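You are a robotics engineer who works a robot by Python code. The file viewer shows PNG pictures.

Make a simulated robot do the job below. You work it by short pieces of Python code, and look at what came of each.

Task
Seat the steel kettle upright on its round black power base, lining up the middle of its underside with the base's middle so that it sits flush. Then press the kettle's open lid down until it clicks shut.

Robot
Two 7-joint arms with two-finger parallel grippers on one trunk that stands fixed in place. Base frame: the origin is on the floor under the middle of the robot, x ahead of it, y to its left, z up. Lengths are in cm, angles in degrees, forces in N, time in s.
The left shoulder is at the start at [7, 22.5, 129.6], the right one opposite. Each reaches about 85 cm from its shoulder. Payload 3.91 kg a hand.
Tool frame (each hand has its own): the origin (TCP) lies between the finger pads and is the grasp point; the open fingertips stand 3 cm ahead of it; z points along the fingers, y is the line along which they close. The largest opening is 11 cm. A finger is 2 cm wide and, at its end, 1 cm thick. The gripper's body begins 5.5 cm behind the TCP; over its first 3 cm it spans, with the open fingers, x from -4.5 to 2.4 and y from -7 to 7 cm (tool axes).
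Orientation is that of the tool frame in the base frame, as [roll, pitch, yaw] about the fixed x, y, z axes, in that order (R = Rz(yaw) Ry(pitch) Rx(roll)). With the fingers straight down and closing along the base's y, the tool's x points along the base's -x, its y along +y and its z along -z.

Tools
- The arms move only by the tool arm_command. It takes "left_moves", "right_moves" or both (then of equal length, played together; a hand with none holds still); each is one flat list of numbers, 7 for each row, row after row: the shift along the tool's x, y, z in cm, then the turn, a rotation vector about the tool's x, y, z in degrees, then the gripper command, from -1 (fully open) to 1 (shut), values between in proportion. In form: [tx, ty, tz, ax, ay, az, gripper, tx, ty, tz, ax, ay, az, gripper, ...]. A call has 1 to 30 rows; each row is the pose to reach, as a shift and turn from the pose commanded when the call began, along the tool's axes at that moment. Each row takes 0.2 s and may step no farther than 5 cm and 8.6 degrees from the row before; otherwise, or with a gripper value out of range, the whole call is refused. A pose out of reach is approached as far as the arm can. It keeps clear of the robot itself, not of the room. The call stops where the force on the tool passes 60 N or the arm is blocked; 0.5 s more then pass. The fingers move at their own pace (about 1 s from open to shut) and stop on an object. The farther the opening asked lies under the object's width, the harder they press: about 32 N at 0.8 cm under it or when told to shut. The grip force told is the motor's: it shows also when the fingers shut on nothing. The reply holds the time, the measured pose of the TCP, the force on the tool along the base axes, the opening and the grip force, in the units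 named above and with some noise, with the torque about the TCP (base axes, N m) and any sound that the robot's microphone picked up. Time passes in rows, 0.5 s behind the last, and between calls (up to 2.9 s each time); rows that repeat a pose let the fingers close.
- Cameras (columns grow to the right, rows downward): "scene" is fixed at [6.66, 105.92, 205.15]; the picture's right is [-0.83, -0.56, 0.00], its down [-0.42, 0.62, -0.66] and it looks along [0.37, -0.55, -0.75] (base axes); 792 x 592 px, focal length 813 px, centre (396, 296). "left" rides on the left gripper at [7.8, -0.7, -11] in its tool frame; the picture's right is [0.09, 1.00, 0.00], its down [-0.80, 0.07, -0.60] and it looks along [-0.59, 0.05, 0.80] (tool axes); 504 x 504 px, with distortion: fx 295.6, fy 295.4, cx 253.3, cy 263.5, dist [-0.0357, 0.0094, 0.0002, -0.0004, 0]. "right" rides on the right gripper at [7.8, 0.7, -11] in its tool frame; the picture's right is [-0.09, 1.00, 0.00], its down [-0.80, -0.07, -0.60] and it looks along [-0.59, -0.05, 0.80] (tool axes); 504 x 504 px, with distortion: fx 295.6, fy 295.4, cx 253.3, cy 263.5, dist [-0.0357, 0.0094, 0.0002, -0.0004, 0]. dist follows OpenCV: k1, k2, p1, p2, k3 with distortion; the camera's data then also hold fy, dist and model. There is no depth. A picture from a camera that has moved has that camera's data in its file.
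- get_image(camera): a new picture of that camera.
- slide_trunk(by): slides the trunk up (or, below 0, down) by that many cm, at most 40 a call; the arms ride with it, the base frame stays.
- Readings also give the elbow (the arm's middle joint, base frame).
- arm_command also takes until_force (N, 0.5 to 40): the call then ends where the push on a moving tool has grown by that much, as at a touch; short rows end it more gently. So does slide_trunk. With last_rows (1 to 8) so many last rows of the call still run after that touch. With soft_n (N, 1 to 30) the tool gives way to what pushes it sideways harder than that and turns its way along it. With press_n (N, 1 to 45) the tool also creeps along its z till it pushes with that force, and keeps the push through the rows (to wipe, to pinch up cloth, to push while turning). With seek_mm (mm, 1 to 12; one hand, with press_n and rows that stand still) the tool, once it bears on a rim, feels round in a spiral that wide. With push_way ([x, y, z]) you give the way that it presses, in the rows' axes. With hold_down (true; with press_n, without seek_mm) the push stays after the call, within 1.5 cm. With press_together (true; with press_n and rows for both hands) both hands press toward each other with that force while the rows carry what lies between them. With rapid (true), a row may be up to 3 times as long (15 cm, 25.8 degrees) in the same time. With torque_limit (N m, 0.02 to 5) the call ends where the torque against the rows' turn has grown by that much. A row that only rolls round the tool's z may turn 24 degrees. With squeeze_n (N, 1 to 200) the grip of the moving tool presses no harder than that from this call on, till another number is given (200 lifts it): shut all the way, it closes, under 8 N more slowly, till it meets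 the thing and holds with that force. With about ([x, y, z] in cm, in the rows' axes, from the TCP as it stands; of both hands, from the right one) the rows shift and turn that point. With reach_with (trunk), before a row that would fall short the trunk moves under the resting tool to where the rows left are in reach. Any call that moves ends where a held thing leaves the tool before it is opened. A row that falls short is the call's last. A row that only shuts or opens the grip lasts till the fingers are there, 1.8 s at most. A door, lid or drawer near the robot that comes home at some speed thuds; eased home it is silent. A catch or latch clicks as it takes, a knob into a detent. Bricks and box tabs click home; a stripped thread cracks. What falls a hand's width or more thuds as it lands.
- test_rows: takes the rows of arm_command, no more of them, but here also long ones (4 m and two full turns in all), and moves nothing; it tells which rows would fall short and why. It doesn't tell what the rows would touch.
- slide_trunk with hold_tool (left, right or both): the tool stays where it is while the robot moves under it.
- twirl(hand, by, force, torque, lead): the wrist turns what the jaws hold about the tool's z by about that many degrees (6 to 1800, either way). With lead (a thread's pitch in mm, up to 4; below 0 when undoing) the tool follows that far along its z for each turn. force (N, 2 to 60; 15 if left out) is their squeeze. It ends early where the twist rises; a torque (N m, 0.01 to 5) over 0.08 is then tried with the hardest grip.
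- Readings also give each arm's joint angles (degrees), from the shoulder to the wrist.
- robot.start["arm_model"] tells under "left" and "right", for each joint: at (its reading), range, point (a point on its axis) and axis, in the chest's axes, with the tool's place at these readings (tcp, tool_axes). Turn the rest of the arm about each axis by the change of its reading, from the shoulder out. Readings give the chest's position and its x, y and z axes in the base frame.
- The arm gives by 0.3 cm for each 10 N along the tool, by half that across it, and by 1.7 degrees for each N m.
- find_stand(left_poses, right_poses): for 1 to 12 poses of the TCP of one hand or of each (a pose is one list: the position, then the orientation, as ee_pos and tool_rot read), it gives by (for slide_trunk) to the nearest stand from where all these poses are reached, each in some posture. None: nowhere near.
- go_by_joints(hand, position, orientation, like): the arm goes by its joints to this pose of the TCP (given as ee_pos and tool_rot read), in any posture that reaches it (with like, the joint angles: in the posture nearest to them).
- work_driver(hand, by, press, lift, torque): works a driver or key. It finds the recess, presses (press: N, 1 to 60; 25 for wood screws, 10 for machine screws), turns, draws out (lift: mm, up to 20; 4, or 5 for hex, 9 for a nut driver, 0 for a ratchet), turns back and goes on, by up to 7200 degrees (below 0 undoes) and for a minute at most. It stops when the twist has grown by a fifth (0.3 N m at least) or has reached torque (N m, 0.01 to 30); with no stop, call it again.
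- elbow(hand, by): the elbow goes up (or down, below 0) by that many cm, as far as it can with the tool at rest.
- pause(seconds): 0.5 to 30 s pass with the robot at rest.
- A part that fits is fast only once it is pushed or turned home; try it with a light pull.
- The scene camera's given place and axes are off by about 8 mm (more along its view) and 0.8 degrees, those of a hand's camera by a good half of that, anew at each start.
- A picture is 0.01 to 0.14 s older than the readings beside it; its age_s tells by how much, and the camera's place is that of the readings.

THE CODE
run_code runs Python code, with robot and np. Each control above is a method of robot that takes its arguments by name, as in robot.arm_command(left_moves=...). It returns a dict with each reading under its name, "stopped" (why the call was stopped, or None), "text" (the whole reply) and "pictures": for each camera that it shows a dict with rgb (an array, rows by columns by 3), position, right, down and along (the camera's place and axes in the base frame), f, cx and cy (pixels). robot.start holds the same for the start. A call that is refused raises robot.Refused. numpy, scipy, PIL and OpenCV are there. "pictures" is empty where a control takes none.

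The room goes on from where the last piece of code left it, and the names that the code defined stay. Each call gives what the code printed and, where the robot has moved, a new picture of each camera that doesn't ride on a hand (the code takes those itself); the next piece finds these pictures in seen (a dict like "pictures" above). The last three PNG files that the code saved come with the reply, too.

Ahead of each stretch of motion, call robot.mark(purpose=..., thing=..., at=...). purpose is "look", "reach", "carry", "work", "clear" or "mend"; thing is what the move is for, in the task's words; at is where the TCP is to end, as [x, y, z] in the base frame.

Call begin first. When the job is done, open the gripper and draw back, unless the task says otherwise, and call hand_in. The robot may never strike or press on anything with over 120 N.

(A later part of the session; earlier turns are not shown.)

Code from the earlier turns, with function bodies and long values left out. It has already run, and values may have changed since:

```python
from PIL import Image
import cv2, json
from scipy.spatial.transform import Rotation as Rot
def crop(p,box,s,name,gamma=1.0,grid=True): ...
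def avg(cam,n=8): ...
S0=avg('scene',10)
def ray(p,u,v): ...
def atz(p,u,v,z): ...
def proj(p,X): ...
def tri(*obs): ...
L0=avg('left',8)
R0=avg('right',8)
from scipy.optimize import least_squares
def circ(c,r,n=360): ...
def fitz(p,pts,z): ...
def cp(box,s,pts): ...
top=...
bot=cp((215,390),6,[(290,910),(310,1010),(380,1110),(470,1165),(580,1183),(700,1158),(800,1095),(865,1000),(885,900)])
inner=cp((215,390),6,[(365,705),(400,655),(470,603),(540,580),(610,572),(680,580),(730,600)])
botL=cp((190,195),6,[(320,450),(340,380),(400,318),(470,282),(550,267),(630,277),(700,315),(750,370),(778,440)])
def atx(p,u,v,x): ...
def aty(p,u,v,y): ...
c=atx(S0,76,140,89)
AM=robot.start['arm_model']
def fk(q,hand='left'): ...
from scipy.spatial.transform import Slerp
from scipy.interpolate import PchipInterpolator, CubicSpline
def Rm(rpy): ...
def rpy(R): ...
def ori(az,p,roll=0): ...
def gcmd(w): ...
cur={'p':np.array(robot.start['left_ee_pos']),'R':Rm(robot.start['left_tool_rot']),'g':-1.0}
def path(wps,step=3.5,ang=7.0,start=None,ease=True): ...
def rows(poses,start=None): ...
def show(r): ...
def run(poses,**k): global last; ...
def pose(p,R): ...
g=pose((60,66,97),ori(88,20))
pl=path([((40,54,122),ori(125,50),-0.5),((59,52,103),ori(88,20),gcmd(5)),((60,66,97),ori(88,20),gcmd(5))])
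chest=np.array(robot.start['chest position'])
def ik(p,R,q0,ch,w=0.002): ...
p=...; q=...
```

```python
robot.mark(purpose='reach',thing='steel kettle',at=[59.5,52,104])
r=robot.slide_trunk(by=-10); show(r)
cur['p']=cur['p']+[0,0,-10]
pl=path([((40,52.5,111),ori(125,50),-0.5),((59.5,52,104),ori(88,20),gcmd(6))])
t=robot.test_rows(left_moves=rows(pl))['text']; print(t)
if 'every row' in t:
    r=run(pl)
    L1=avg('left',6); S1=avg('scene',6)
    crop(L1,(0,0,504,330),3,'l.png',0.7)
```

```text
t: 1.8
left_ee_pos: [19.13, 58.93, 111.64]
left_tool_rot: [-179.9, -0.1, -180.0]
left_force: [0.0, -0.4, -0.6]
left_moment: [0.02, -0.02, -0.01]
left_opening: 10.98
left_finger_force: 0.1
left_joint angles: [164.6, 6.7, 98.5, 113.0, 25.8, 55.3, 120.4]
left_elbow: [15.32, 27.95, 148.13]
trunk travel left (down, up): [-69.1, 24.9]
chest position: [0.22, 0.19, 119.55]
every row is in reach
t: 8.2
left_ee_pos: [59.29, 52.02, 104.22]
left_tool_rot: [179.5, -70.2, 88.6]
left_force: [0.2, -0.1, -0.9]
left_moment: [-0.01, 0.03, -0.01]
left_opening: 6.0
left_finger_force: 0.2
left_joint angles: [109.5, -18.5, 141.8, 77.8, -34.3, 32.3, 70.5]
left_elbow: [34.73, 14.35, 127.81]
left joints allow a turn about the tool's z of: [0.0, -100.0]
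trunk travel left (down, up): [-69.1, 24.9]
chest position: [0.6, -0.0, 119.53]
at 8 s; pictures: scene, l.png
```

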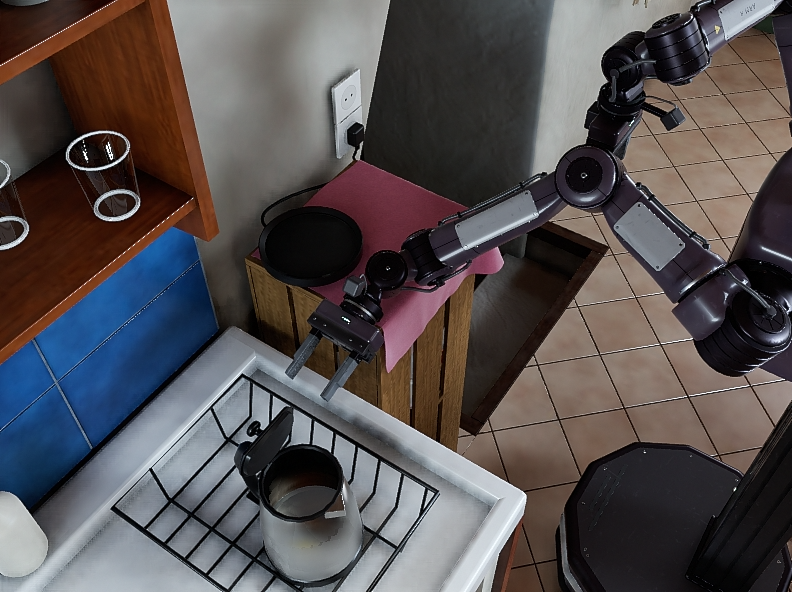

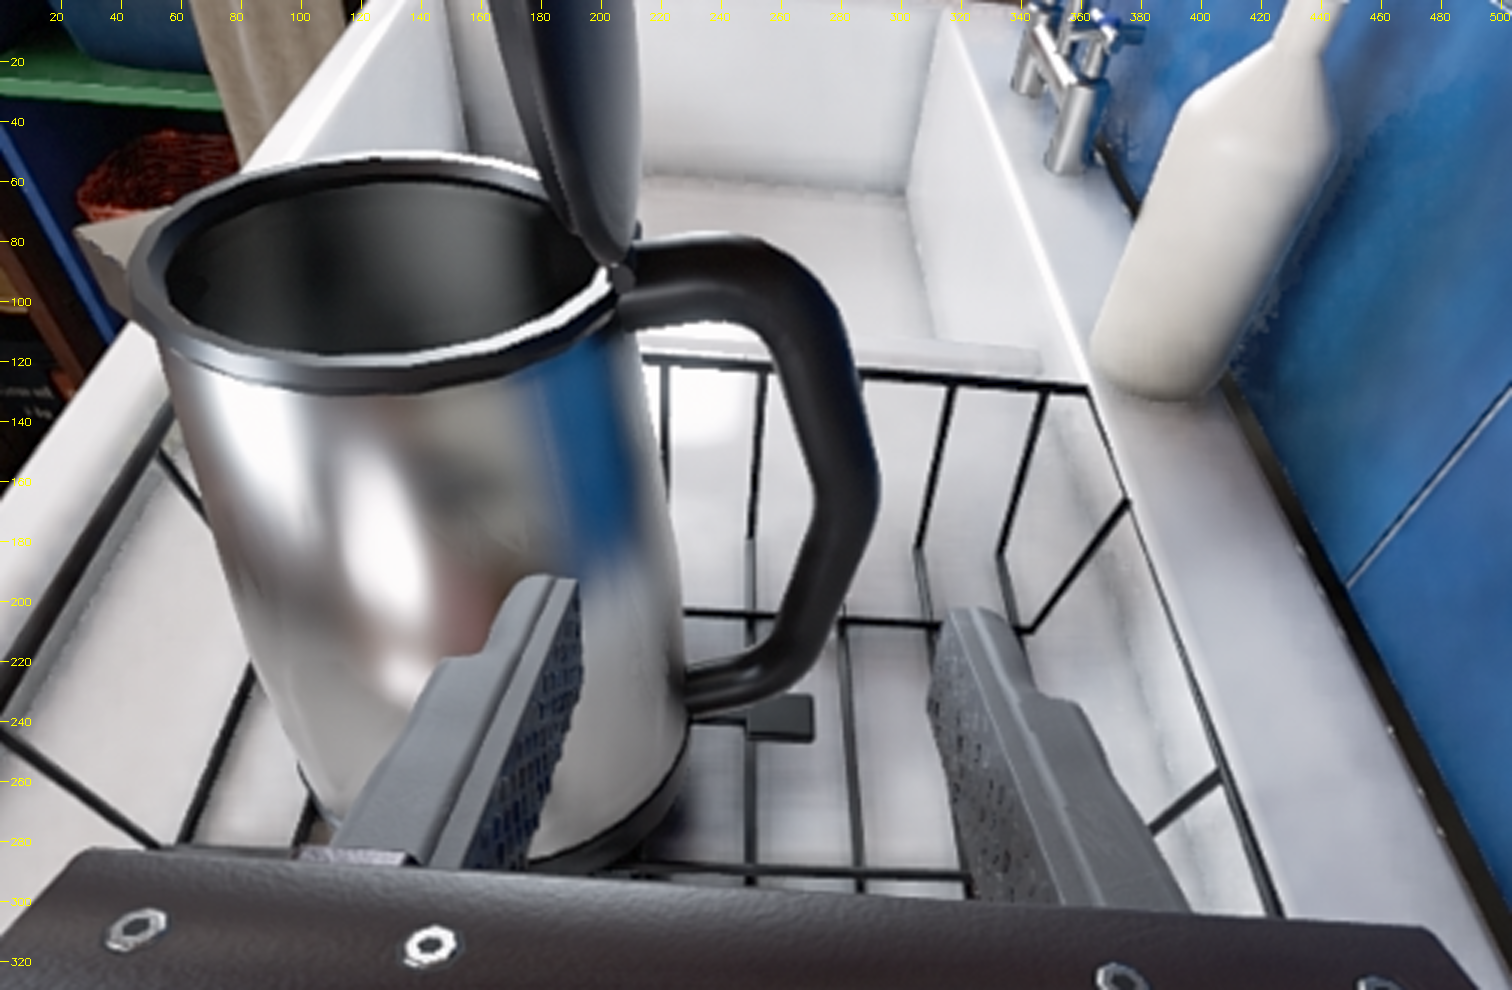

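```python
print(L1['position'])
topL=cp((0,0),3,[(165,262),(185,225),(240,195),(310,178),(400,170),(480,174),(540,187),(595,268),(560,302),(500,333),(440,348),(370,356),(300,352),(235,335),(185,305)]) # inner top edge
topS=cp((215,390),6,[(540,350),(650,372),(720,440),(740,520),(715,635),(610,735),(500,760),(370,728),(300,650),(290,570),(320,480),(410,380)])
for z in (102,103,104,105): print(z,fitz(L1,topL,z),fitz(S0,topS,z))
botL1=cp((0,0),3,[(530,860),(580,843),(630,815),(665,775),(685,735),(300,770),(318,810)])
for z in (85,86,87,88): print('band top',z,fitz(L1,botL1,z))
print('spout',tri((S0,345,513),(L1,25,76)))
print('switch far corner',tri((S0,246.5,495.5),(L1,270,231)))
print('rack corner',tri((S0,112,509),(L1,363,130)))
for y in (66,67):
    print(y)
    for a,b in [((700,235),(700,322)),((800,265),(755,325)),((835,315),(772,350)),((858,390),(792,405)),((879,480),(813,485)),((860,555),(798,540)),((832,620),(780,605)),((800,680),(765,645))]:
        (u,v),(u2,v2)=cp((0,0),3,[a,b]); print(aty(L1,u,v,y),aty(L1,u2,v2,y))
    print('hinge',aty(L1,208,84,y),'switch',aty(L1,270,238,y))
crop(S1,(275,260,405,410),7,'g.png',0.6)
pm=np.array(last['left_ee_pos']);Rm_=Rm(last['left_tool_rot'])
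for t in [(0,3.5,3),(0,-3.5,3),(2.4,6,-5.5),(2.4,-6,-5.5)]: print(t,proj(S1,pm+Rm_@np.array(t)),proj(L1,pm+Rm_@np.array(t)))
```

```text
[ 58.14  44.49 115.18]
102 (array([48.5 , 71.59,  5.68]), np.float64(0.40177678278528095)) (array([49.67, 66.59,  5.37]), np.float64(0.21077695726610113))
103 (array([49.23, 69.54,  5.25]), np.float64(0.3712929596922132)) (array([49.26, 66.97,  5.32]), np.float64(0.20873355491850454))
104 (array([49.96, 67.48,  4.82]), np.float64(0.34080913661652446)) (array([48.84, 67.35,  5.26]), np.float64(0.20669015253607181))
105 (array([50.7 , 65.42,  4.39]), np.float64(0.3103253134671773)) (array([48.42, 67.73,  5.21]), np.float64(0.20464675009880118))
band top 85 (array([49.37, 68.9 ,  8.3 ]), np.float64(0.11222510557034582))
band top 86 (array([49.66, 68.09,  8.02]), np.float64(0.10850657985208478))
band top 87 (array([49.95, 67.28,  7.75]), np.float64(0.10478805418840498))
band top 88 (array([50.24, 66.47,  7.47]), np.float64(0.10106952848582296))
spout (array([ 41.53,  67.91, 103.54]), [0.57, 0.57])
switch far corner (array([62.09, 67.88, 87.1 ]), [0.63, 0.63])
rack corner (array([74.87, 82.5 , 92.66]), [0.71, 0.71])
66
[ 57.63  66.   105.58] [ 57.69  66.   103.57]
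[ 59.96  66.   105.12] [ 59.03  66.   103.61]
[ 60.96  66.   104.02] [ 59.51  66.   103.  ]
[ 61.86  66.   102.11] [ 60.19  66.   101.53]
[62.95 66.   99.39] [61.08 66.   99.05]
[62.89 66.   96.58] [60.89 66.   97.01]
[62.45 66.   93.67] [60.62 66.   94.22]
[61.74 66.   90.5 ] [60.29 66.   92.26]
hinge [ 55.93  66.   105.04] switch [62.44 66.   88.46]
67
[ 57.6   67.   105.14] [ 57.66  67.   103.03]
[ 60.05  67.   104.65] [ 59.08  67.   103.07]
[ 61.09  67.   103.5 ] [ 59.58  67.   102.43]
[ 62.03  67.   101.5 ] [ 60.28  67.   100.89]
[63.17 67.   98.65] [61.21 67.   98.3 ]
[63.11 67.   95.71] [61.01 67.   96.16]
[62.65 67.   92.67] [60.73 67.   93.25]
[61.91 67.   89.36] [60.39 67.   91.19]
hinge [ 55.83  67.   104.57] switch [62.64 67.   87.22]
(0, 3.5, 3) [[281.21 376.47]] [[321.32 231.96]]
(0, -3.5, 3) [[316.18 398.81]] [[190.88 221.85]]
(2.4, 6, -5.5) [[296.43 318.85]] [[489.34 322.85]]
(2.4, -6, -5.5) [[357.43 355.23]] [[ 27.96 294.02]]
at 8 s; pictures: g.png
```

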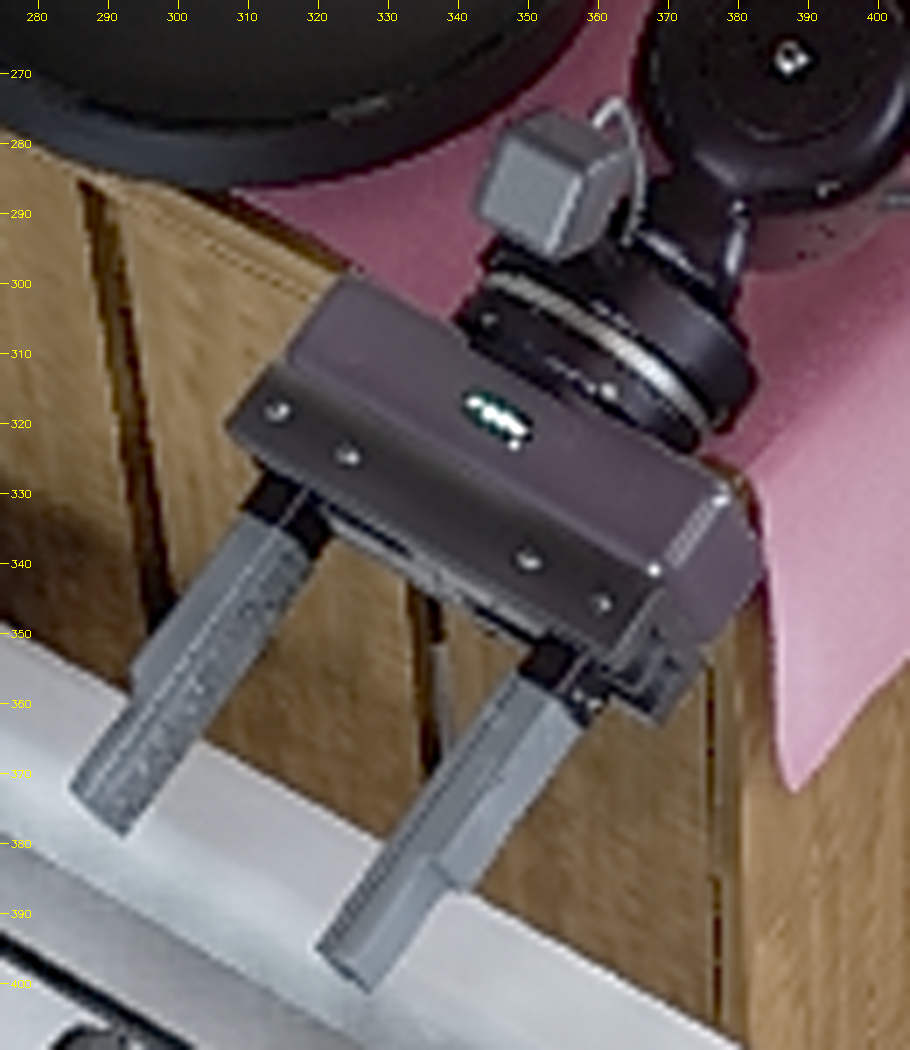

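```python
a=crop(S0,(495,470,555,550),8,'t.png',0.6); b=crop(S0,(585,80,645,160),8,'t.png',0.6); c=crop(S0,(415,455,475,535),8,'t.png',0.8)
d=crop(S0,(90,470,150,550),8,'t.png',0.8); e=crop(S0,(215,355,275,435),8,'t.png',0.8); f=crop(S0,(135,440,195,520),8,'t.png',0.8)
Image.fromarray(np.vstack([np.hstack([a,b,c]),np.hstack([d,e,f])])).save('t.png')
crop(L1,(140,170,380,300),6,'l.png',0.6)
crop(L1,(10,30,310,150),5,'l2.png',0.6)
for h in ('left','right'):
    pm0=np.array(robot.start[h+'_ee_pos']);R_=Rm(robot.start[h+'_tool_rot'])
    for t in [(1,6.5,3),(-1,6.5,3),(1,-5.5,3),(-1,-5.5,3)]: print(h,t,proj(S0,pm0+R_@np.array(t)))
for t in [(1,3,3),(1,4,3),(-1,3,3),(1,-3,3),(1,-4,3),(-1,-3,3)]: print(t,proj(L1,pm+Rm_@np.array(t)))
```

```text
left (1, 6.5, 3) [[512.12 541.08]]
left (-1, 6.5, 3) [[496.57 531.68]]
left (1, -5.5, 3) [[560.37 462.92]]
left (-1, -5.5, 3) [[545.5  454.74]]
right (1, 6.5, 3) [[599.08 150.96]]
right (-1, 6.5, 3) [[587.02 146.34]]
right (1, -5.5, 3) [[631.05 111.78]]
right (-1, -5.5, 3) [[619.42 107.62]]
(1, 3, 3) [[316.15 214.62]]
(1, 4, 3) [[334.94 216.19]]
(-1, 3, 3) [[308.58 246.69]]
(1, -3, 3) [[200.05 205.26]]
(1, -4, 3) [[180.3  203.73]]
(-1, -3, 3) [[200.69 238.64]]
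at 8 s; pictures: t.png, l.png, l2.png
```

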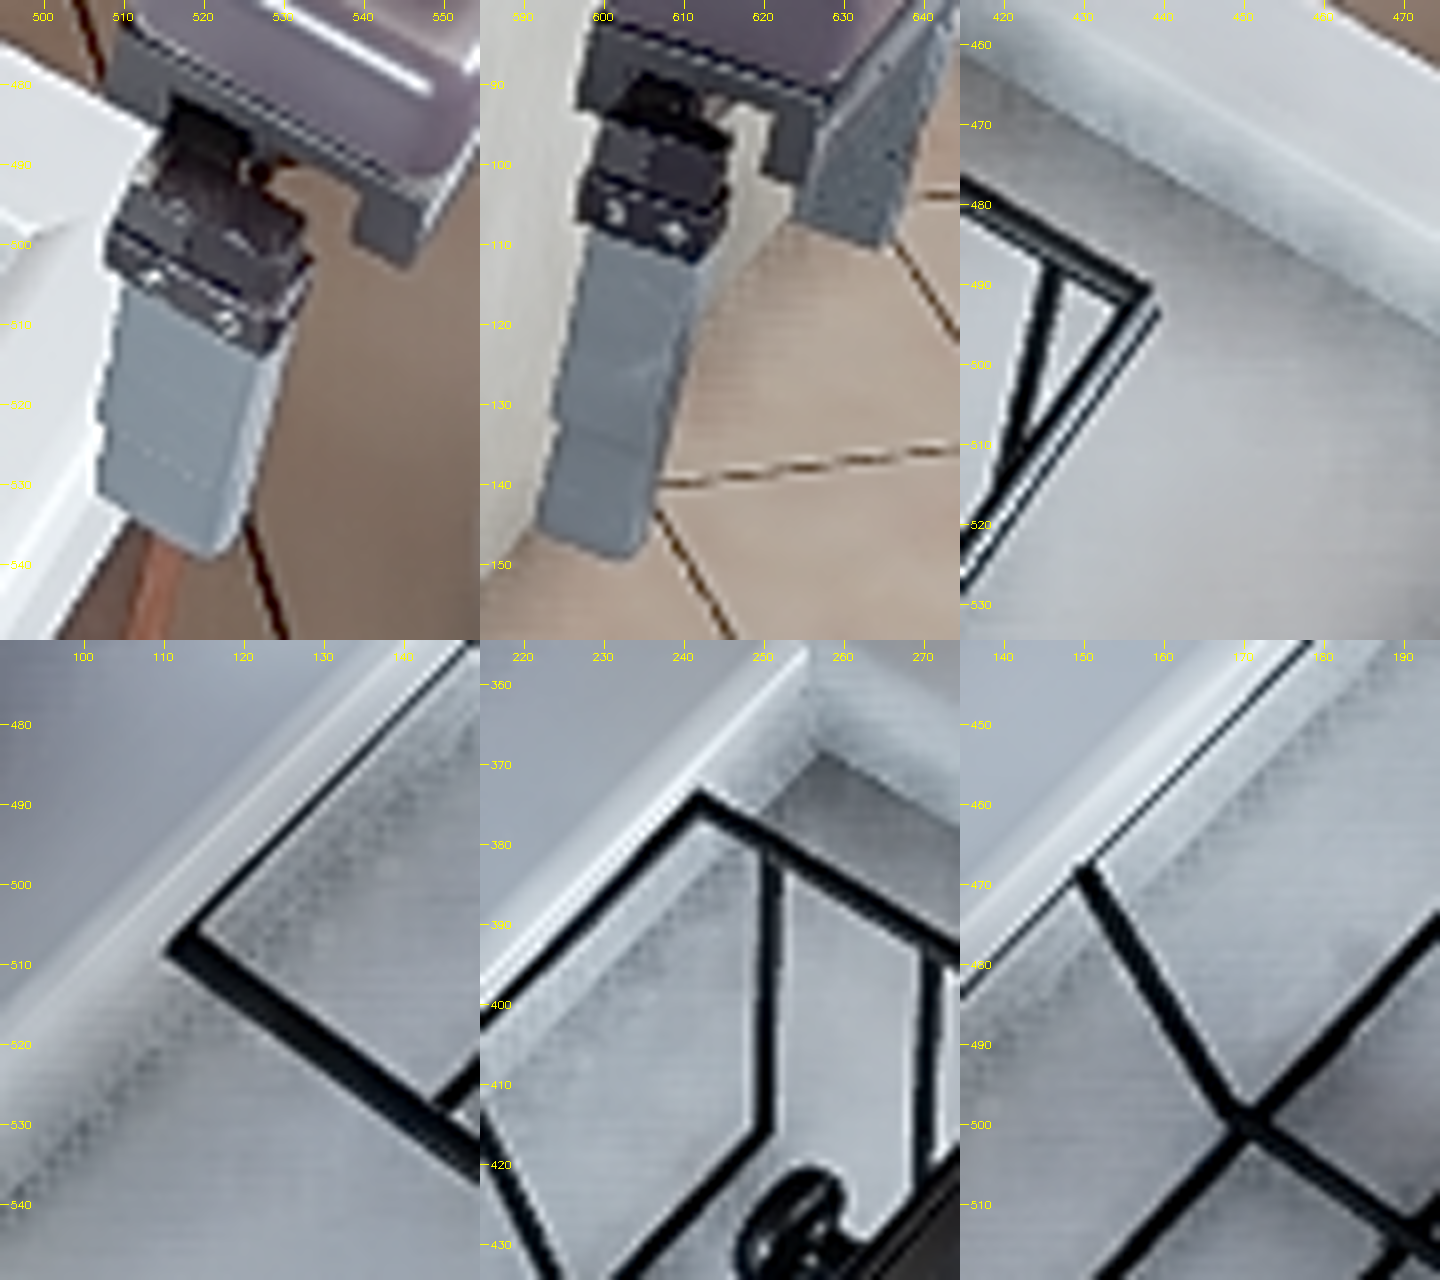

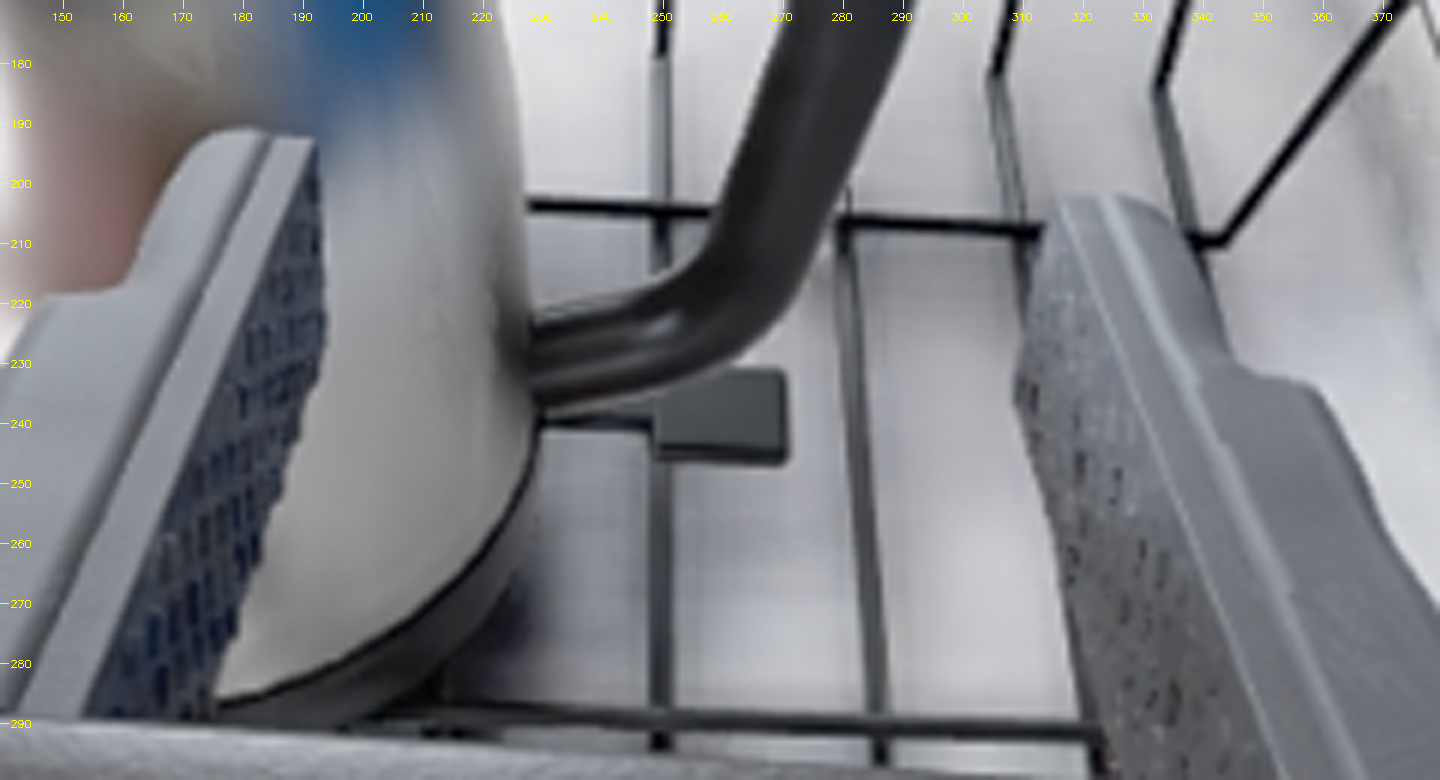

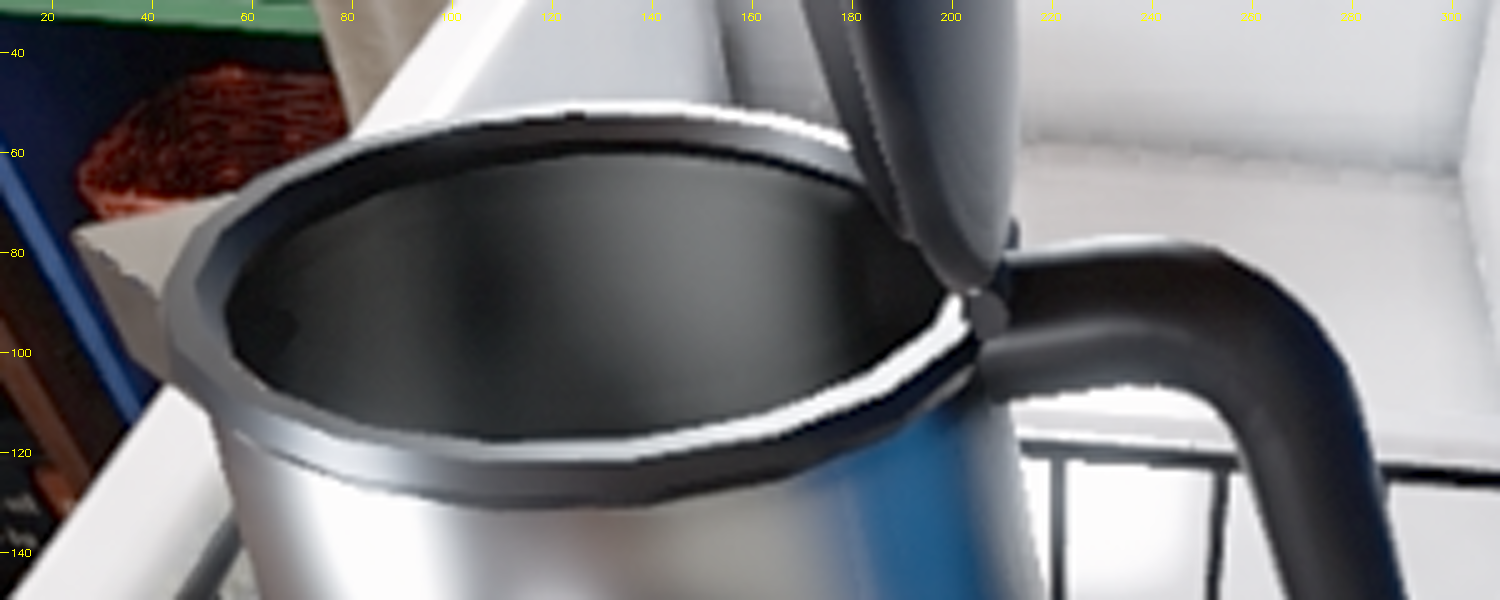

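```python
def adj(p,d):
    q=dict(p); C=np.c_[p['right'],p['down'],p['along']]
    q['position']=p['position']+C@d[:3]; C2=C@Rot.from_rotvec(np.radians(d[3:])).as_matrix()
    q['right'],q['down'],q['along']=C2.T; return q
pl0=np.array(robot.start['left_ee_pos']);Rl0=Rm(robot.start['left_tool_rot']);pr0=np.array(robot.start['right_ee_pos']);Rr0=Rm(robot.start['right_tool_rot'])
pl1,Rl1=pm.copy(),Rm_.copy()
rimL1=cp((10,30),5,[(200,300),(215,250),(270,195),(350,158),(470,128),(600,114),(720,120),(840,150),(945,305),(880,362),(780,405),(640,437),(490,441),(340,420),(240,370)])
def circres(p,pts,c,r):
    Q=np.array([atz(p,u,v,c[2]) for u,v in pts]); D=Q[:,:2]-c[:2]; n=np.linalg.norm(D,axis=1); t=np.arctan2(D[:,1],D[:,0])
    A=proj(p,np.c_[c[0]+r*np.cos(t),c[1]+r*np.sin(t),Q[:,2]]); B=proj(p,np.c_[c[0]+r*np.cos(t+.01),c[1]+r*np.sin(t+.01),Q[:,2]])
    T=(B-A)/np.linalg.norm(B-A,axis=1)[:,None]; E=np.array(pts)-A
    return E[:,0]*T[:,1]-E[:,1]*T[:,0]
pairs=[(('S',111.5,507.5),('L1',363,130),1.5),(('S',170,499.5),('L1',343.5,210),1),(('S',150,468.5),('L1',375.5,167),1),(('S',143.5,528),('L1',348,130),1),(('S',438,491.5),('L0',207.5,226.5),1),(('S',344.5,510.5),('L1',24.5,76),1.5),(('S',382,327),('R0',474,236),2),(('S',246,495),('L1',270,231),1.5)]
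def resid(x):
    ds,dl,dr=x[:6],x[6:12],x[12:18]; fx,fz,fe,ft=x[18:22]; kx,ky,zt,rt,zb,rb,hb=x[22:29]
    C=dict(S=adj(S0,ds),L0=adj(L0,dl),L1=adj(L1,dl),R0=adj(R0,dr)); r=[]
    r+=list(ds/[.5,.5,.8,.5,.5,.5])+list(dl/.3)+list(dr/.3)+[(fx-1)/.15,(fz-3)/.15,fe/.1,(ft-1)/.1,(hb-1.8)/.5]
    for t,uv in [((fx,5.5+ft,fz),(521.8,540)),((-fx,5.5+ft,fz),(506.3,531.3))]: r+=list((proj(C['S'],pl0+Rl0@t)[0]-uv)/1.2)
    for t,uv in [((fx,5.5+ft,fz),(603.5,150)),((-fx,5.5+ft,fz),(591.3,146)),((fx,-5.5-fe,fz),(635,111)),((-fx,-5.5-fe,fz),(623.3,107))]: r+=list((proj(C['S'],pr0+Rr0@t)[0]-uv)/1.2)
    for t,uv in [((fx,3+ft,fz),(284.3,372)),((-fx,3+fe,fz),(292.3,379)),((fx,-3-fe,fz),(319.5,395)),((-fx,-3-ft,fz),(327.5,402))]: r+=list((proj(C['S'],pl1+Rl1@t)[0]-uv)/1.2)
    for t,uv in [((fx,3+fe,fz),(315,202.3)),((fx,-3-fe,fz),(192.3,192.2)),((-fx,3+fe,fz),(309,237)),((-fx,-3-fe,fz),(193,230))]: r+=list((proj(C['L1'],pl1+Rl1@t)[0]-uv)/2.5)
    for t,uv in [((fx,5.49+fe,fz),(363,206.5)),((fx,-5.49-fe,fz),(141,189.5))]: r+=list((proj(C['L0'],pl0+Rl0@t)[0]-uv)/2.5)
    for a,b,s in pairs:
        X,_=tri((C[a[0]],*a[1:]),(C[b[0]],*b[1:]))
        r+=list((proj(C[a[0]],X)[0]-a[1:])/s)+list((proj(C[b[0]],X)[0]-b[1:])/s)
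    r+=list(circres(C['S'],topS,np.array([kx,ky,zt]),rt)/1.5)+list(circres(C['L1'],rimL1,np.array([kx,ky,zt]),rt)/1.5)
    r+=list(circres(C['S'],bot[2:7],np.array([kx,ky,zb]),rb)/1.5)+list(circres(C['L0'],botL[2:7],np.array([kx,ky,zb]),rb)/1.5)+list(circres(C['L1'],botL1,np.array([kx,ky,zb+hb]),rb)/1.5)
    return np.array(r)
x0=np.r_[np.zeros(18),1,3,0,1,49.5,67.5,103.7,5.3,85,7.7,1.8]
s=least_squares(resid,x0,loss='soft_l1',diff_step=None); X=s.x; print(X[:6],X[6:12],X[12:18],X[18:22],X[22:]); print(np.round(s.fun,1))
ds,dl=X[:6],X[6:12]; Sa=adj(S0,ds); La=adj(L1,dl)
print('cam in tool',Rl1.T@(L1['position']-pl1),Rl0.T@(L0['position']-pl0))
print('spout',tri((Sa,344.5,510.5),(La,24.5,76))); sw=tri((Sa,246,495),(La,270,231))[0]; print('switch',sw,atz(La,270,244,sw[2]),atz(La,249,243,sw[2]))
print('hinge ends',atz(La,207,92,X[24]),atz(La,209,77,X[24]))
print('lid sides',atz(Sa,241,468,X[24]+5.8),atz(Sa,291,408,X[24]+5.8))
```

```text
[-0.88 -0.77 -0.65 -0.36 -0.01  0.28] [ 0.19  0.46  0.66 -0.53 -0.18  0.04] [-0.    0.02  0.   -0.02 -0.    0.01] [1.03 2.95 0.05 0.99] [ 50.04  67.5  103.07   5.18  83.92   7.87   1.6 ]
[ -1.8  -1.5  -0.8  -0.7  -0.    0.6   0.6   1.5   2.2  -1.8  -0.6   0.1
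  -0.    0.1   0.   -0.1  -0.    0.    0.2  -0.4   0.5  -0.1  -0.4  -1.1
  -0.1  -1.4  -0.8   0.2   0.2   0.   -0.4   0.2  -0.3   0.   -0.5  -0.4
   0.4   0.3   0.6  -0.3  -0.2   0.2  -0.1   0.9  -0.8   0.4  -0.8   0.1
  -0.6   0.7  -1.2  -1.7   1.1  -1.    0.9   0.3   0.2   0.4  -0.1  -0.8
  -0.7  -1.2   0.3   0.5   0.5   0.9  -0.3  -8.   -8.4 -12.8   4.2   0.2
   0.9  -0.6   0.6   0.1   0.    0.1  -0.    0.1   0.   -0.    0.1   0.3
   0.1   0.3  -0.1  -0.1  -0.5  -0.1   0.6   0.2  -0.8  -1.2  -2.2  -2.5
  -1.5  -0.4  -0.7  -0.6  -0.2   0.2   1.    1.6   1.3   0.9   0.3  -1.2
   0.4   1.5   1.6   1.8   0.8  -0.    1.3   1.3   1.2   0.8   0.2  -0.7
  -0.8  -0.9  -0.6   0.3  -0.1   0.   -0.4   0.2   0.2  -0.4  -1.5]
cam in tool [  7.75  -0.87 -10.83] [  8.11  -0.63 -10.95]
spout (array([ 42.42,  67.76, 102.79]), [0.01, 0.01])
switch [62.96 68.17 85.83] [62.83 66.09 85.83] [60.27 66.09 85.83]
hinge ends [ 55.96  66.73 103.07] [ 55.92  69.04 103.07]
lid sides [ 55.57  72.83 108.87] [ 56.02  61.61 108.87]
at 8 s; pictures: none, as the robot has not moved
```

```python
r=robot.get_image(camera='left'); print(r['text'])
def avg(cam,n=8):
    rs=[robot.get_image(camera=cam) for i in range(n)]; ps=[r['pictures'][cam] for r in rs]
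    p=dict(ps[-1])
    for k in ('rgb','position','right','down','along'): p[k]=np.mean([np.array(q[k],float) for q in ps],0)
    p['sd']=np.std([q['position'] for q in ps],0)
    if 'left_ee_pos' in rs[0]:
        p['tp']=np.mean([r['left_ee_pos'] for r in rs],0); p['tR']=Rot.from_euler('xyz',[r['left_tool_rot'] for r in rs],degrees=True).mean().as_matrix()
        p['F']=np.mean([r['left_force'] for r in rs],0); p['M']=np.mean([r['left_moment'] for r in rs],0)
    return p
L1b=avg('left',12); print({k:v for k,v in L1b.items() if k!='rgb'}); print(L1['position'],L1['along'])
```

```text
taken
{'position': array([ 58.14,  44.49, 115.18]), 'right': array([ 1.  , -0.  ,  0.09]), 'down': array([ 0.05, -0.83, -0.55]), 'along': array([ 0.07,  0.55, -0.83]), 'f': 295.6, 'cx': 253.3, 'cy': 263.5, 'fy': 295.4, 'dist': array([-0.04,  0.01,  0.  , -0.  ,  0.  ]), 'model': 'radial', 'age_s': 0.02, 'sd': array([0., 0., 0.])}
[ 58.14  44.49 115.18] [ 0.07  0.55 -0.83]
at 8 s; pictures: none, as the robot has not moved
```

```python
np.set_printoptions(precision=3,suppress=True)
def Cm(p): return np.c_[p['right'],p['down'],p['along']]
print(Rl0.T@Cm(L0)); print(Rl1.T@Cm(L1)); print(Rr0.T@Cm(R0)); print(Rr0.T@(R0['position']-pr0))
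Ct=Rot.from_matrix(np.array([[0.089,0.996,0],[-0.801,0.0715,-0.595],[-0.593,0.053,0.804]]).T).as_matrix()
def toolof(p):
    R=Cm(p)@Ct.T; return p['position']-R@np.array([7.8,-0.7,-11]),R
print(toolof(L0)[0],pl0,toolof(L1)[0],pl1,rpy(toolof(L1)[1]),rpy(cur['R']))
pl0=(toolof(L0)[0]*2+pl0)/3; pl1=(toolof(L1)[0]+pl1)/2
np.set_printoptions(precision=2,suppress=True)
pairs[3]=(('S',143.5,528),('L1',317,127),1.5)
s=least_squares(resid,x0,loss='soft_l1'); X=s.x; print(X[:6],X[6:12],X[12:18],X[18:22],X[22:]); print(np.round(s.fun,1))
ds,dl=X[:6],X[6:12]; Sa=adj(S0,ds); La=adj(L1,dl)
K=X[22:].copy()
print('spout',tri((Sa,344.5,510.5),(La,24.5,76))); sw=tri((Sa,246,495),(La,270,231))[0]; print('switch',sw,atz(La,270,244,sw[2]),atz(La,249,243,sw[2]))
y=K[1]-0.3
for a,b in [((700,235),(700,322)),((800,265),(755,325)),((835,315),(772,350)),((858,390),(792,405)),((879,480),(813,485)),((860,555),(798,540)),((832,620),(780,605)),((800,680),(765,645))]:
    (u,v),(u2,v2)=cp((0,0),3,[a,b]); print(aty(La,u,v,y),aty(La,u2,v2,y))
# rectified side view of handle plane
xs=np.arange(52,68,0.025); zs=np.arange(108,82,-0.025); XX,ZZ=np.meshgrid(xs,zs)
uv=proj(La,np.c_[XX.ravel(),np.full(XX.size,y),ZZ.ravel()]).reshape(*XX.shape,2).astype(np.float32)
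im=cv2.remap(((L1b['rgb']/255)**.6*255).astype(np.uint8),uv[...,0],uv[...,1],cv2.INTER_CUBIC)
for x in range(53,68): cv2.line(im,(int((x-52)*40),0),(int((x-52)*40),1040),(0,160,0),1); cv2.putText(im,str(x),(int((x-52)*40)-8,12),0,.4,(255,0,0),1)
for z in range(83,108): cv2.line(im,(0,int((108-z)*40)),(640,int((108-z)*40)),(0,160,0),1); cv2.putText(im,str(z),(2,int((108-z)*40)),0,.4,(255,0,0),1)
Image.fromarray(im).save('h.png')
```

```text
[[ 0.087 -0.801 -0.593]
 [ 0.996  0.07   0.052]
 [-0.    -0.595  0.804]]
[[ 0.088 -0.801 -0.592]
 [ 0.996  0.071  0.052]
 [ 0.    -0.595  0.804]]
[[-0.089 -0.801 -0.592]
 [ 0.996 -0.072 -0.052]
 [-0.    -0.594  0.804]]
[  7.809   0.571 -10.957]
[ 19.12   58.997 121.514] [ 19.43  58.94 121.56] [ 59.112  52.175 104.119] [ 59.29  52.02 104.22] [179.714 -70.222  88.387] [-180.  -70.   88.]
[-0.71 -0.54 -0.83 -0.28 -0.08  0.18] [ 0.1   0.45  0.55 -0.43 -0.1   0.09] [-0.    0.01  0.   -0.01 -0.    0.  ] [1.01 2.92 0.07 0.99] [ 49.92  67.61 103.13   5.2   83.9    7.89   1.55]
[-1.4 -1.1 -1.  -0.6 -0.2  0.4  0.3  1.5  1.8 -1.4 -0.3  0.3 -0.   0.
  0.  -0.  -0.   0.   0.1 -0.5  0.7 -0.1 -0.5 -0.9 -0.1 -1.  -0.6 -0.
  0.2  0.  -0.4  0.2 -0.3  0.2 -0.4 -0.3  0.4  0.3  0.4 -0.2 -0.2  0.2
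 -0.2  0.6 -0.3  0.3 -0.2 -0.2 -0.4  0.5 -1.  -0.7  0.2 -0.3  0.  -0.1
 -0.1 -0.2  0.  -1.1 -1.1 -1.8  0.5  0.1  0.1  0.1 -0.1  0.3  0.2  0.3
 -0.1  0.2  0.8 -0.6  0.6 -0.   0.  -0.1  0.   0.   0.  -0.   0.   0.1
  0.   0.1 -0.   0.1 -0.4 -0.2  0.5  0.  -0.9 -1.3 -2.1 -2.2 -1.1 -0.
 -0.5 -0.5 -0.2  0.2  0.9  1.4  1.2  0.7  0.1 -1.4  0.3  1.4  1.6  1.7
  0.7 -0.   1.6  1.5  1.3  0.9  0.2 -1.  -1.  -0.9 -0.5  0.4 -0.   0.1
 -0.4  0.1 -0.  -0.3 -1.4]
spout (array([ 42.27,  67.87, 102.85]), [0.01, 0.01])
switch [62.89 68.26 85.83] [62.81 66.2  85.83] [60.23 66.2  85.83]
[ 57.75  67.31 104.07] [ 57.81  67.31 101.91]
[ 60.25  67.31 103.57] [ 59.25  67.31 101.95]
[ 61.3   67.31 102.39] [ 59.76  67.31 101.3 ]
[ 62.26  67.31 100.33] [60.48 67.31 99.71]
[63.43 67.31 97.4 ] [61.43 67.31 97.05]
[63.37 67.31 94.38] [61.22 67.31 94.84]
[62.89 67.31 91.24] [60.93 67.31 91.84]
[62.13 67.31 87.82] [60.57 67.31 89.72]
at 8 s; pictures: h.png
```

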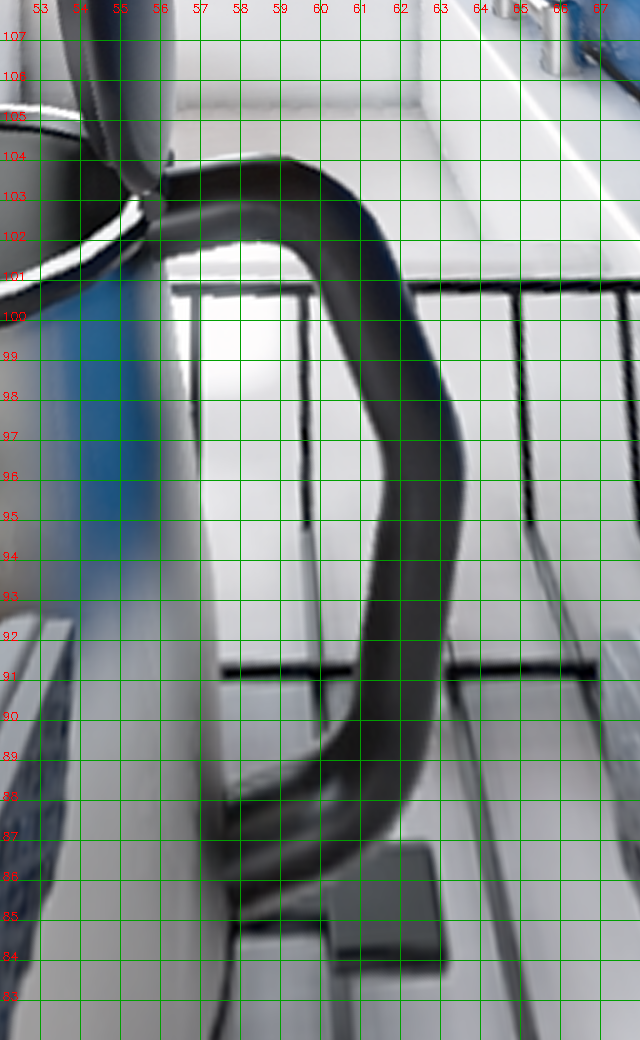

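```python
Rz=lambda a:Rot.from_euler('z',a,degrees=True).as_matrix()
Ry=lambda a:Rot.from_euler('y',a,degrees=True).as_matrix()
Rg=Rz(-1.7)@Ry(7)@ori(90,40); H=np.array([62.35,67.25,93.8]); G=H-0.6*Rg[:,2]
cur['p']=cur['p']+np.array([-0.3,0.1,0.1])   # first reading was off by this much
pre=G-8*Rg[:,2]
pl=path([(pre+[0,0,7],Rg,gcmd(4.8))],step=2.5,ang=6)
t=robot.test_rows(left_moves=rows(pl))['text']; print(t,pre)
if 'every row' in t:
    robot.mark(purpose='reach',thing='steel kettle',at=[float(v) for v in pre])
    r=run(pl)
    r=robot.slide_trunk(by=-7); show(r); cur['p']=cur['p']+[0,0,-7]
    L2=avg('left',6); S2=avg('scene',6); print(toolof(L2)[0],cur['p'],rpy(toolof(L2)[1]),rpy(Rg))
    c=crop(L2,(0,0,504,330),3,'l.png',0.6); La2=adj(L2,dl)
    def dots(c,p,pts,box,s,col=(255,0,0),rad=2):
        for u,v in proj(p,np.array(pts)): cv2.circle(c,(int((u-box[0]+.5)*s),int((v-box[1]+.5)*s)),rad,col,-1)
    dots(c,La2,[H,(62.55,67.25,96.4),(61.9,67.25,90),(60.6,67.3,101.6)],(0,0),3,rad=4)
    dots(c,La2,[G+Rg@[a,b,3] for a in(-1,1) for b in(-3.4,-2.4,2.4,3.4)],(0,0),3,(0,255,0),3)
    dots(c,La2,circ((K[0],K[1],K[2]),K[3],60),(0,0),3);dots(c,La2,circ((K[0],K[1],K[4]),K[5],60),(0,0),3)
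    Image.fromarray(c).save('l.png'); crop(S2,(200,330,400,592),4,'k.png',0.6)
    print(robot.test_rows(left_moves=rows(path([(G,Rg,gcmd(4.8))],step=2)))['text'])
```

```text
every row is in reach [62.83 60.64 99.29]
t: 10.0
left_ee_pos: [62.87, 60.64, 106.34]
left_tool_rot: [-169.4, -49.6, 80.2]
left_force: [0.3, -0.3, 0.2]
left_moment: [-0.02, 0.04, 0.01]
left_opening: 4.89
left_finger_force: 0.1
left_joint angles: [108.7, 0.8, 131.5, 52.6, -6.6, 51.3, 64.4]
left_elbow: [35.83, 24.48, 127.8]
left joints allow a turn about the tool's z of: [310.0, -130.0]
trunk travel left (down, up): [-69.1, 24.9]
chest position: [0.62, 0.05, 119.53]
t: 11.4
left_ee_pos: [62.65, 60.5, 99.38]
left_tool_rot: [-169.5, -49.6, 80.3]
left_force: [0.5, -0.3, -0.1]
left_moment: [0.0, 0.05, 0.04]
left_opening: 4.89
left_finger_force: 0.0
left_joint angles: [108.9, 0.6, 131.6, 52.9, -7.0, 51.1, 64.3]
left_elbow: [35.72, 24.35, 121.08]
trunk travel left (down, up): [-62.1, 31.9]
chest position: [0.52, 0.21, 112.67]
[62.78 60.54 99.34] [62.83 60.64 99.29] [-169.46  -49.63   80.34] [-169.19  -49.49   80.04]
every row is in reach
at 11 s; pictures: scene, l.png, k.png
```

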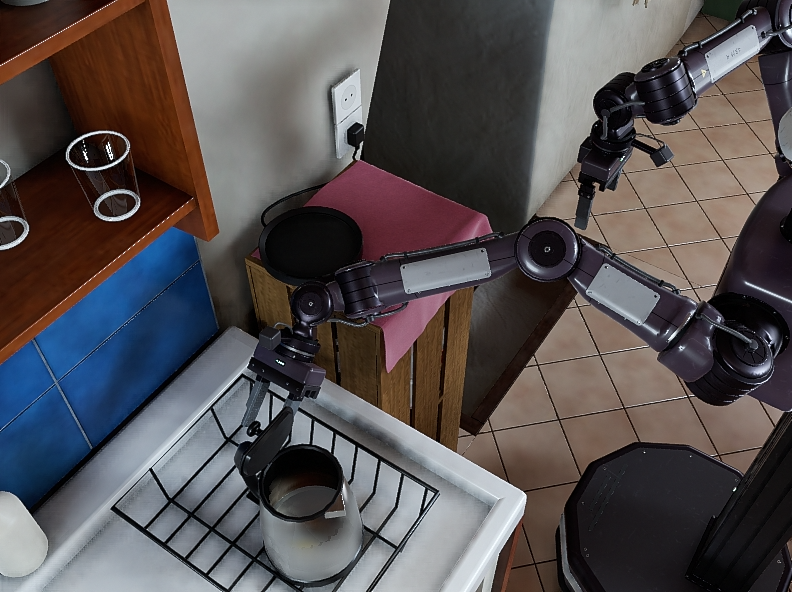

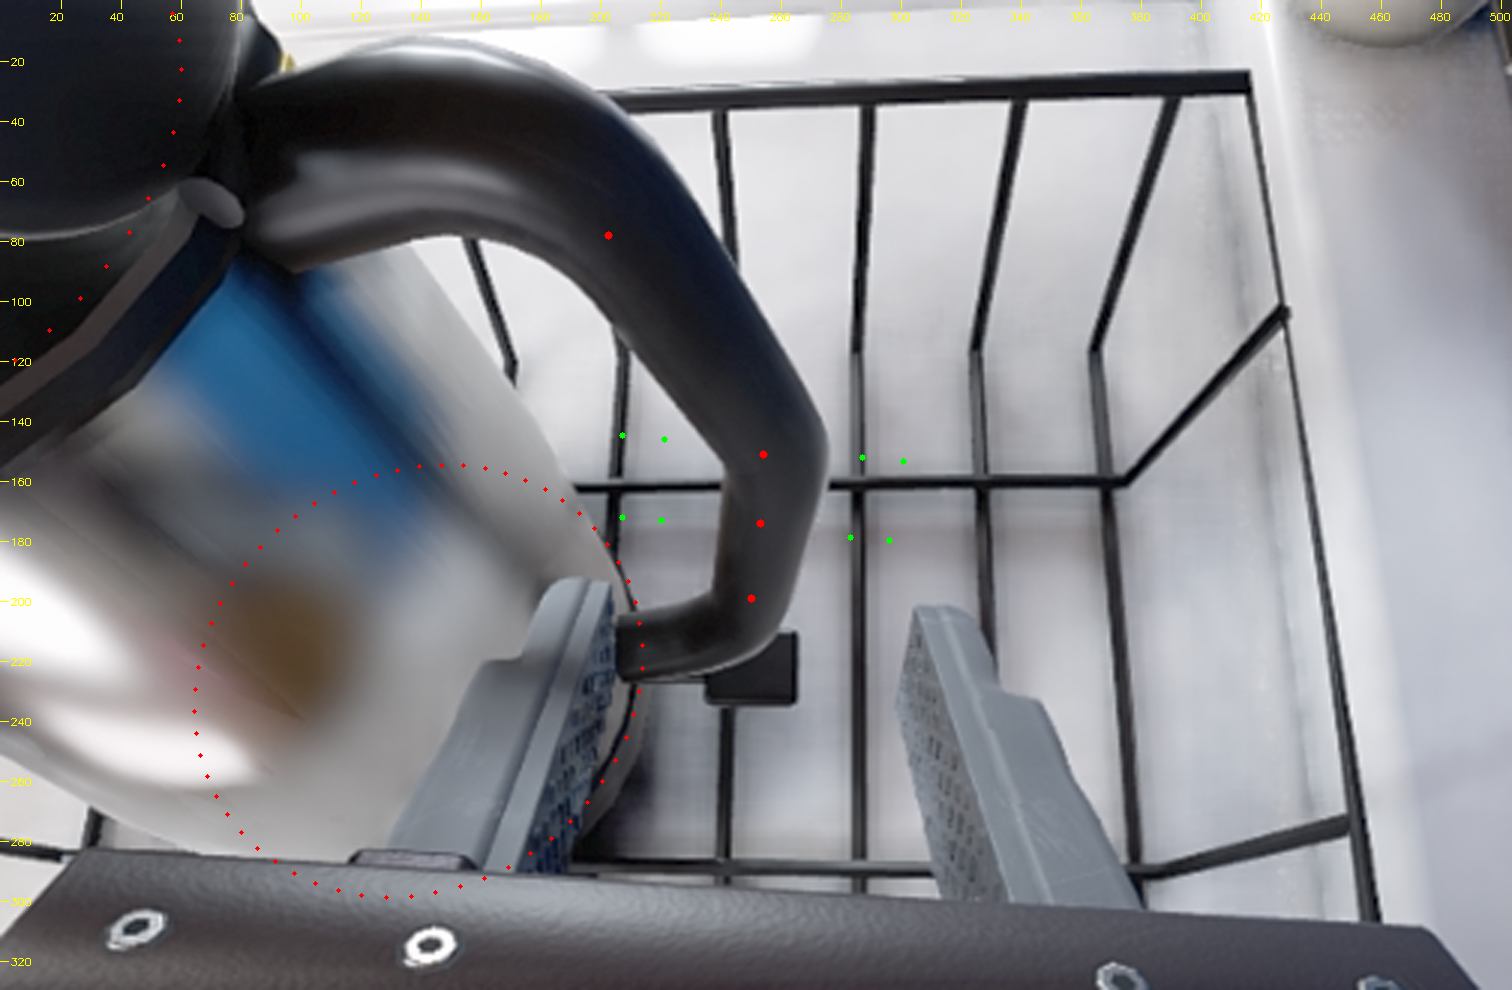

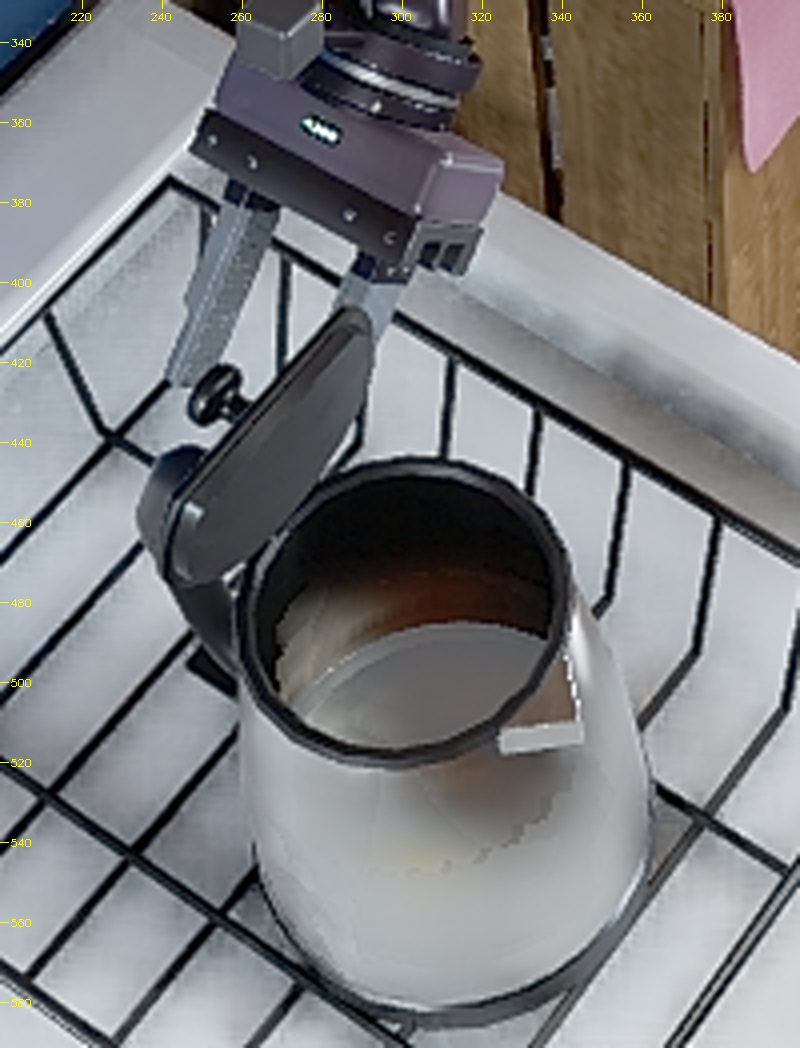

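```python
H=np.array([62.5,67.3,93.8]); G=H-0.6*Rg[:,2]
robot.mark(purpose='reach',thing='steel kettle',at=[float(v) for v in G])
r=run(path([(G,Rg,gcmd(4.4))],step=2),until_force=6)
if r['stopped'] is None:
    r=run([(G,Rg,1.0)])
L3=avg('left',6); S3=avg('scene',6)
crop(L3,(0,0,504,330),3,'l.png',0.6); crop(S3,(200,330,400,592),4,'k.png',0.6)
```

```text
t: 15.9
left_ee_pos: [62.64, 66.6, 94.25]
left_tool_rot: [-169.2, -49.5, 80.1]
left_force: [-0.1, 0.5, 0.2]
left_moment: [0.02, -0.01, 0.0]
left_opening: 4.3
left_finger_force: 0.1
left_joint angles: [99.0, 12.0, 131.8, 38.0, -5.4, 51.1, 65.0]
left_elbow: [35.87, 30.11, 115.56]
left joints allow a turn about the tool's z of: [280.0, -130.0]
trunk travel left (down, up): [-62.1, 31.9]
chest position: [0.55, 0.24, 112.66]
t: 16.9
left_ee_pos: [62.53, 66.63, 94.34]
left_tool_rot: [-168.3, -49.3, 79.4]
left_force: [-2.7, 0.6, 2.4]
left_mean force: [-1.3, 0.36, 1.02]
left_moment: [-0.02, 0.3, -0.04]
left_opening: 2.19
left_finger_force: 32.0
left_joint angles: [98.9, 12.1, 131.6, 37.9, -5.3, 51.7, 64.7]
left_elbow: [35.94, 30.47, 115.9]
left joints allow a turn about the tool's z of: [280.0, -130.0]
trunk travel left (down, up): [-62.1, 31.9]
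chest position: [0.47, 0.23, 112.67]
at 17 s; pictures: scene, l.png, k.png
```

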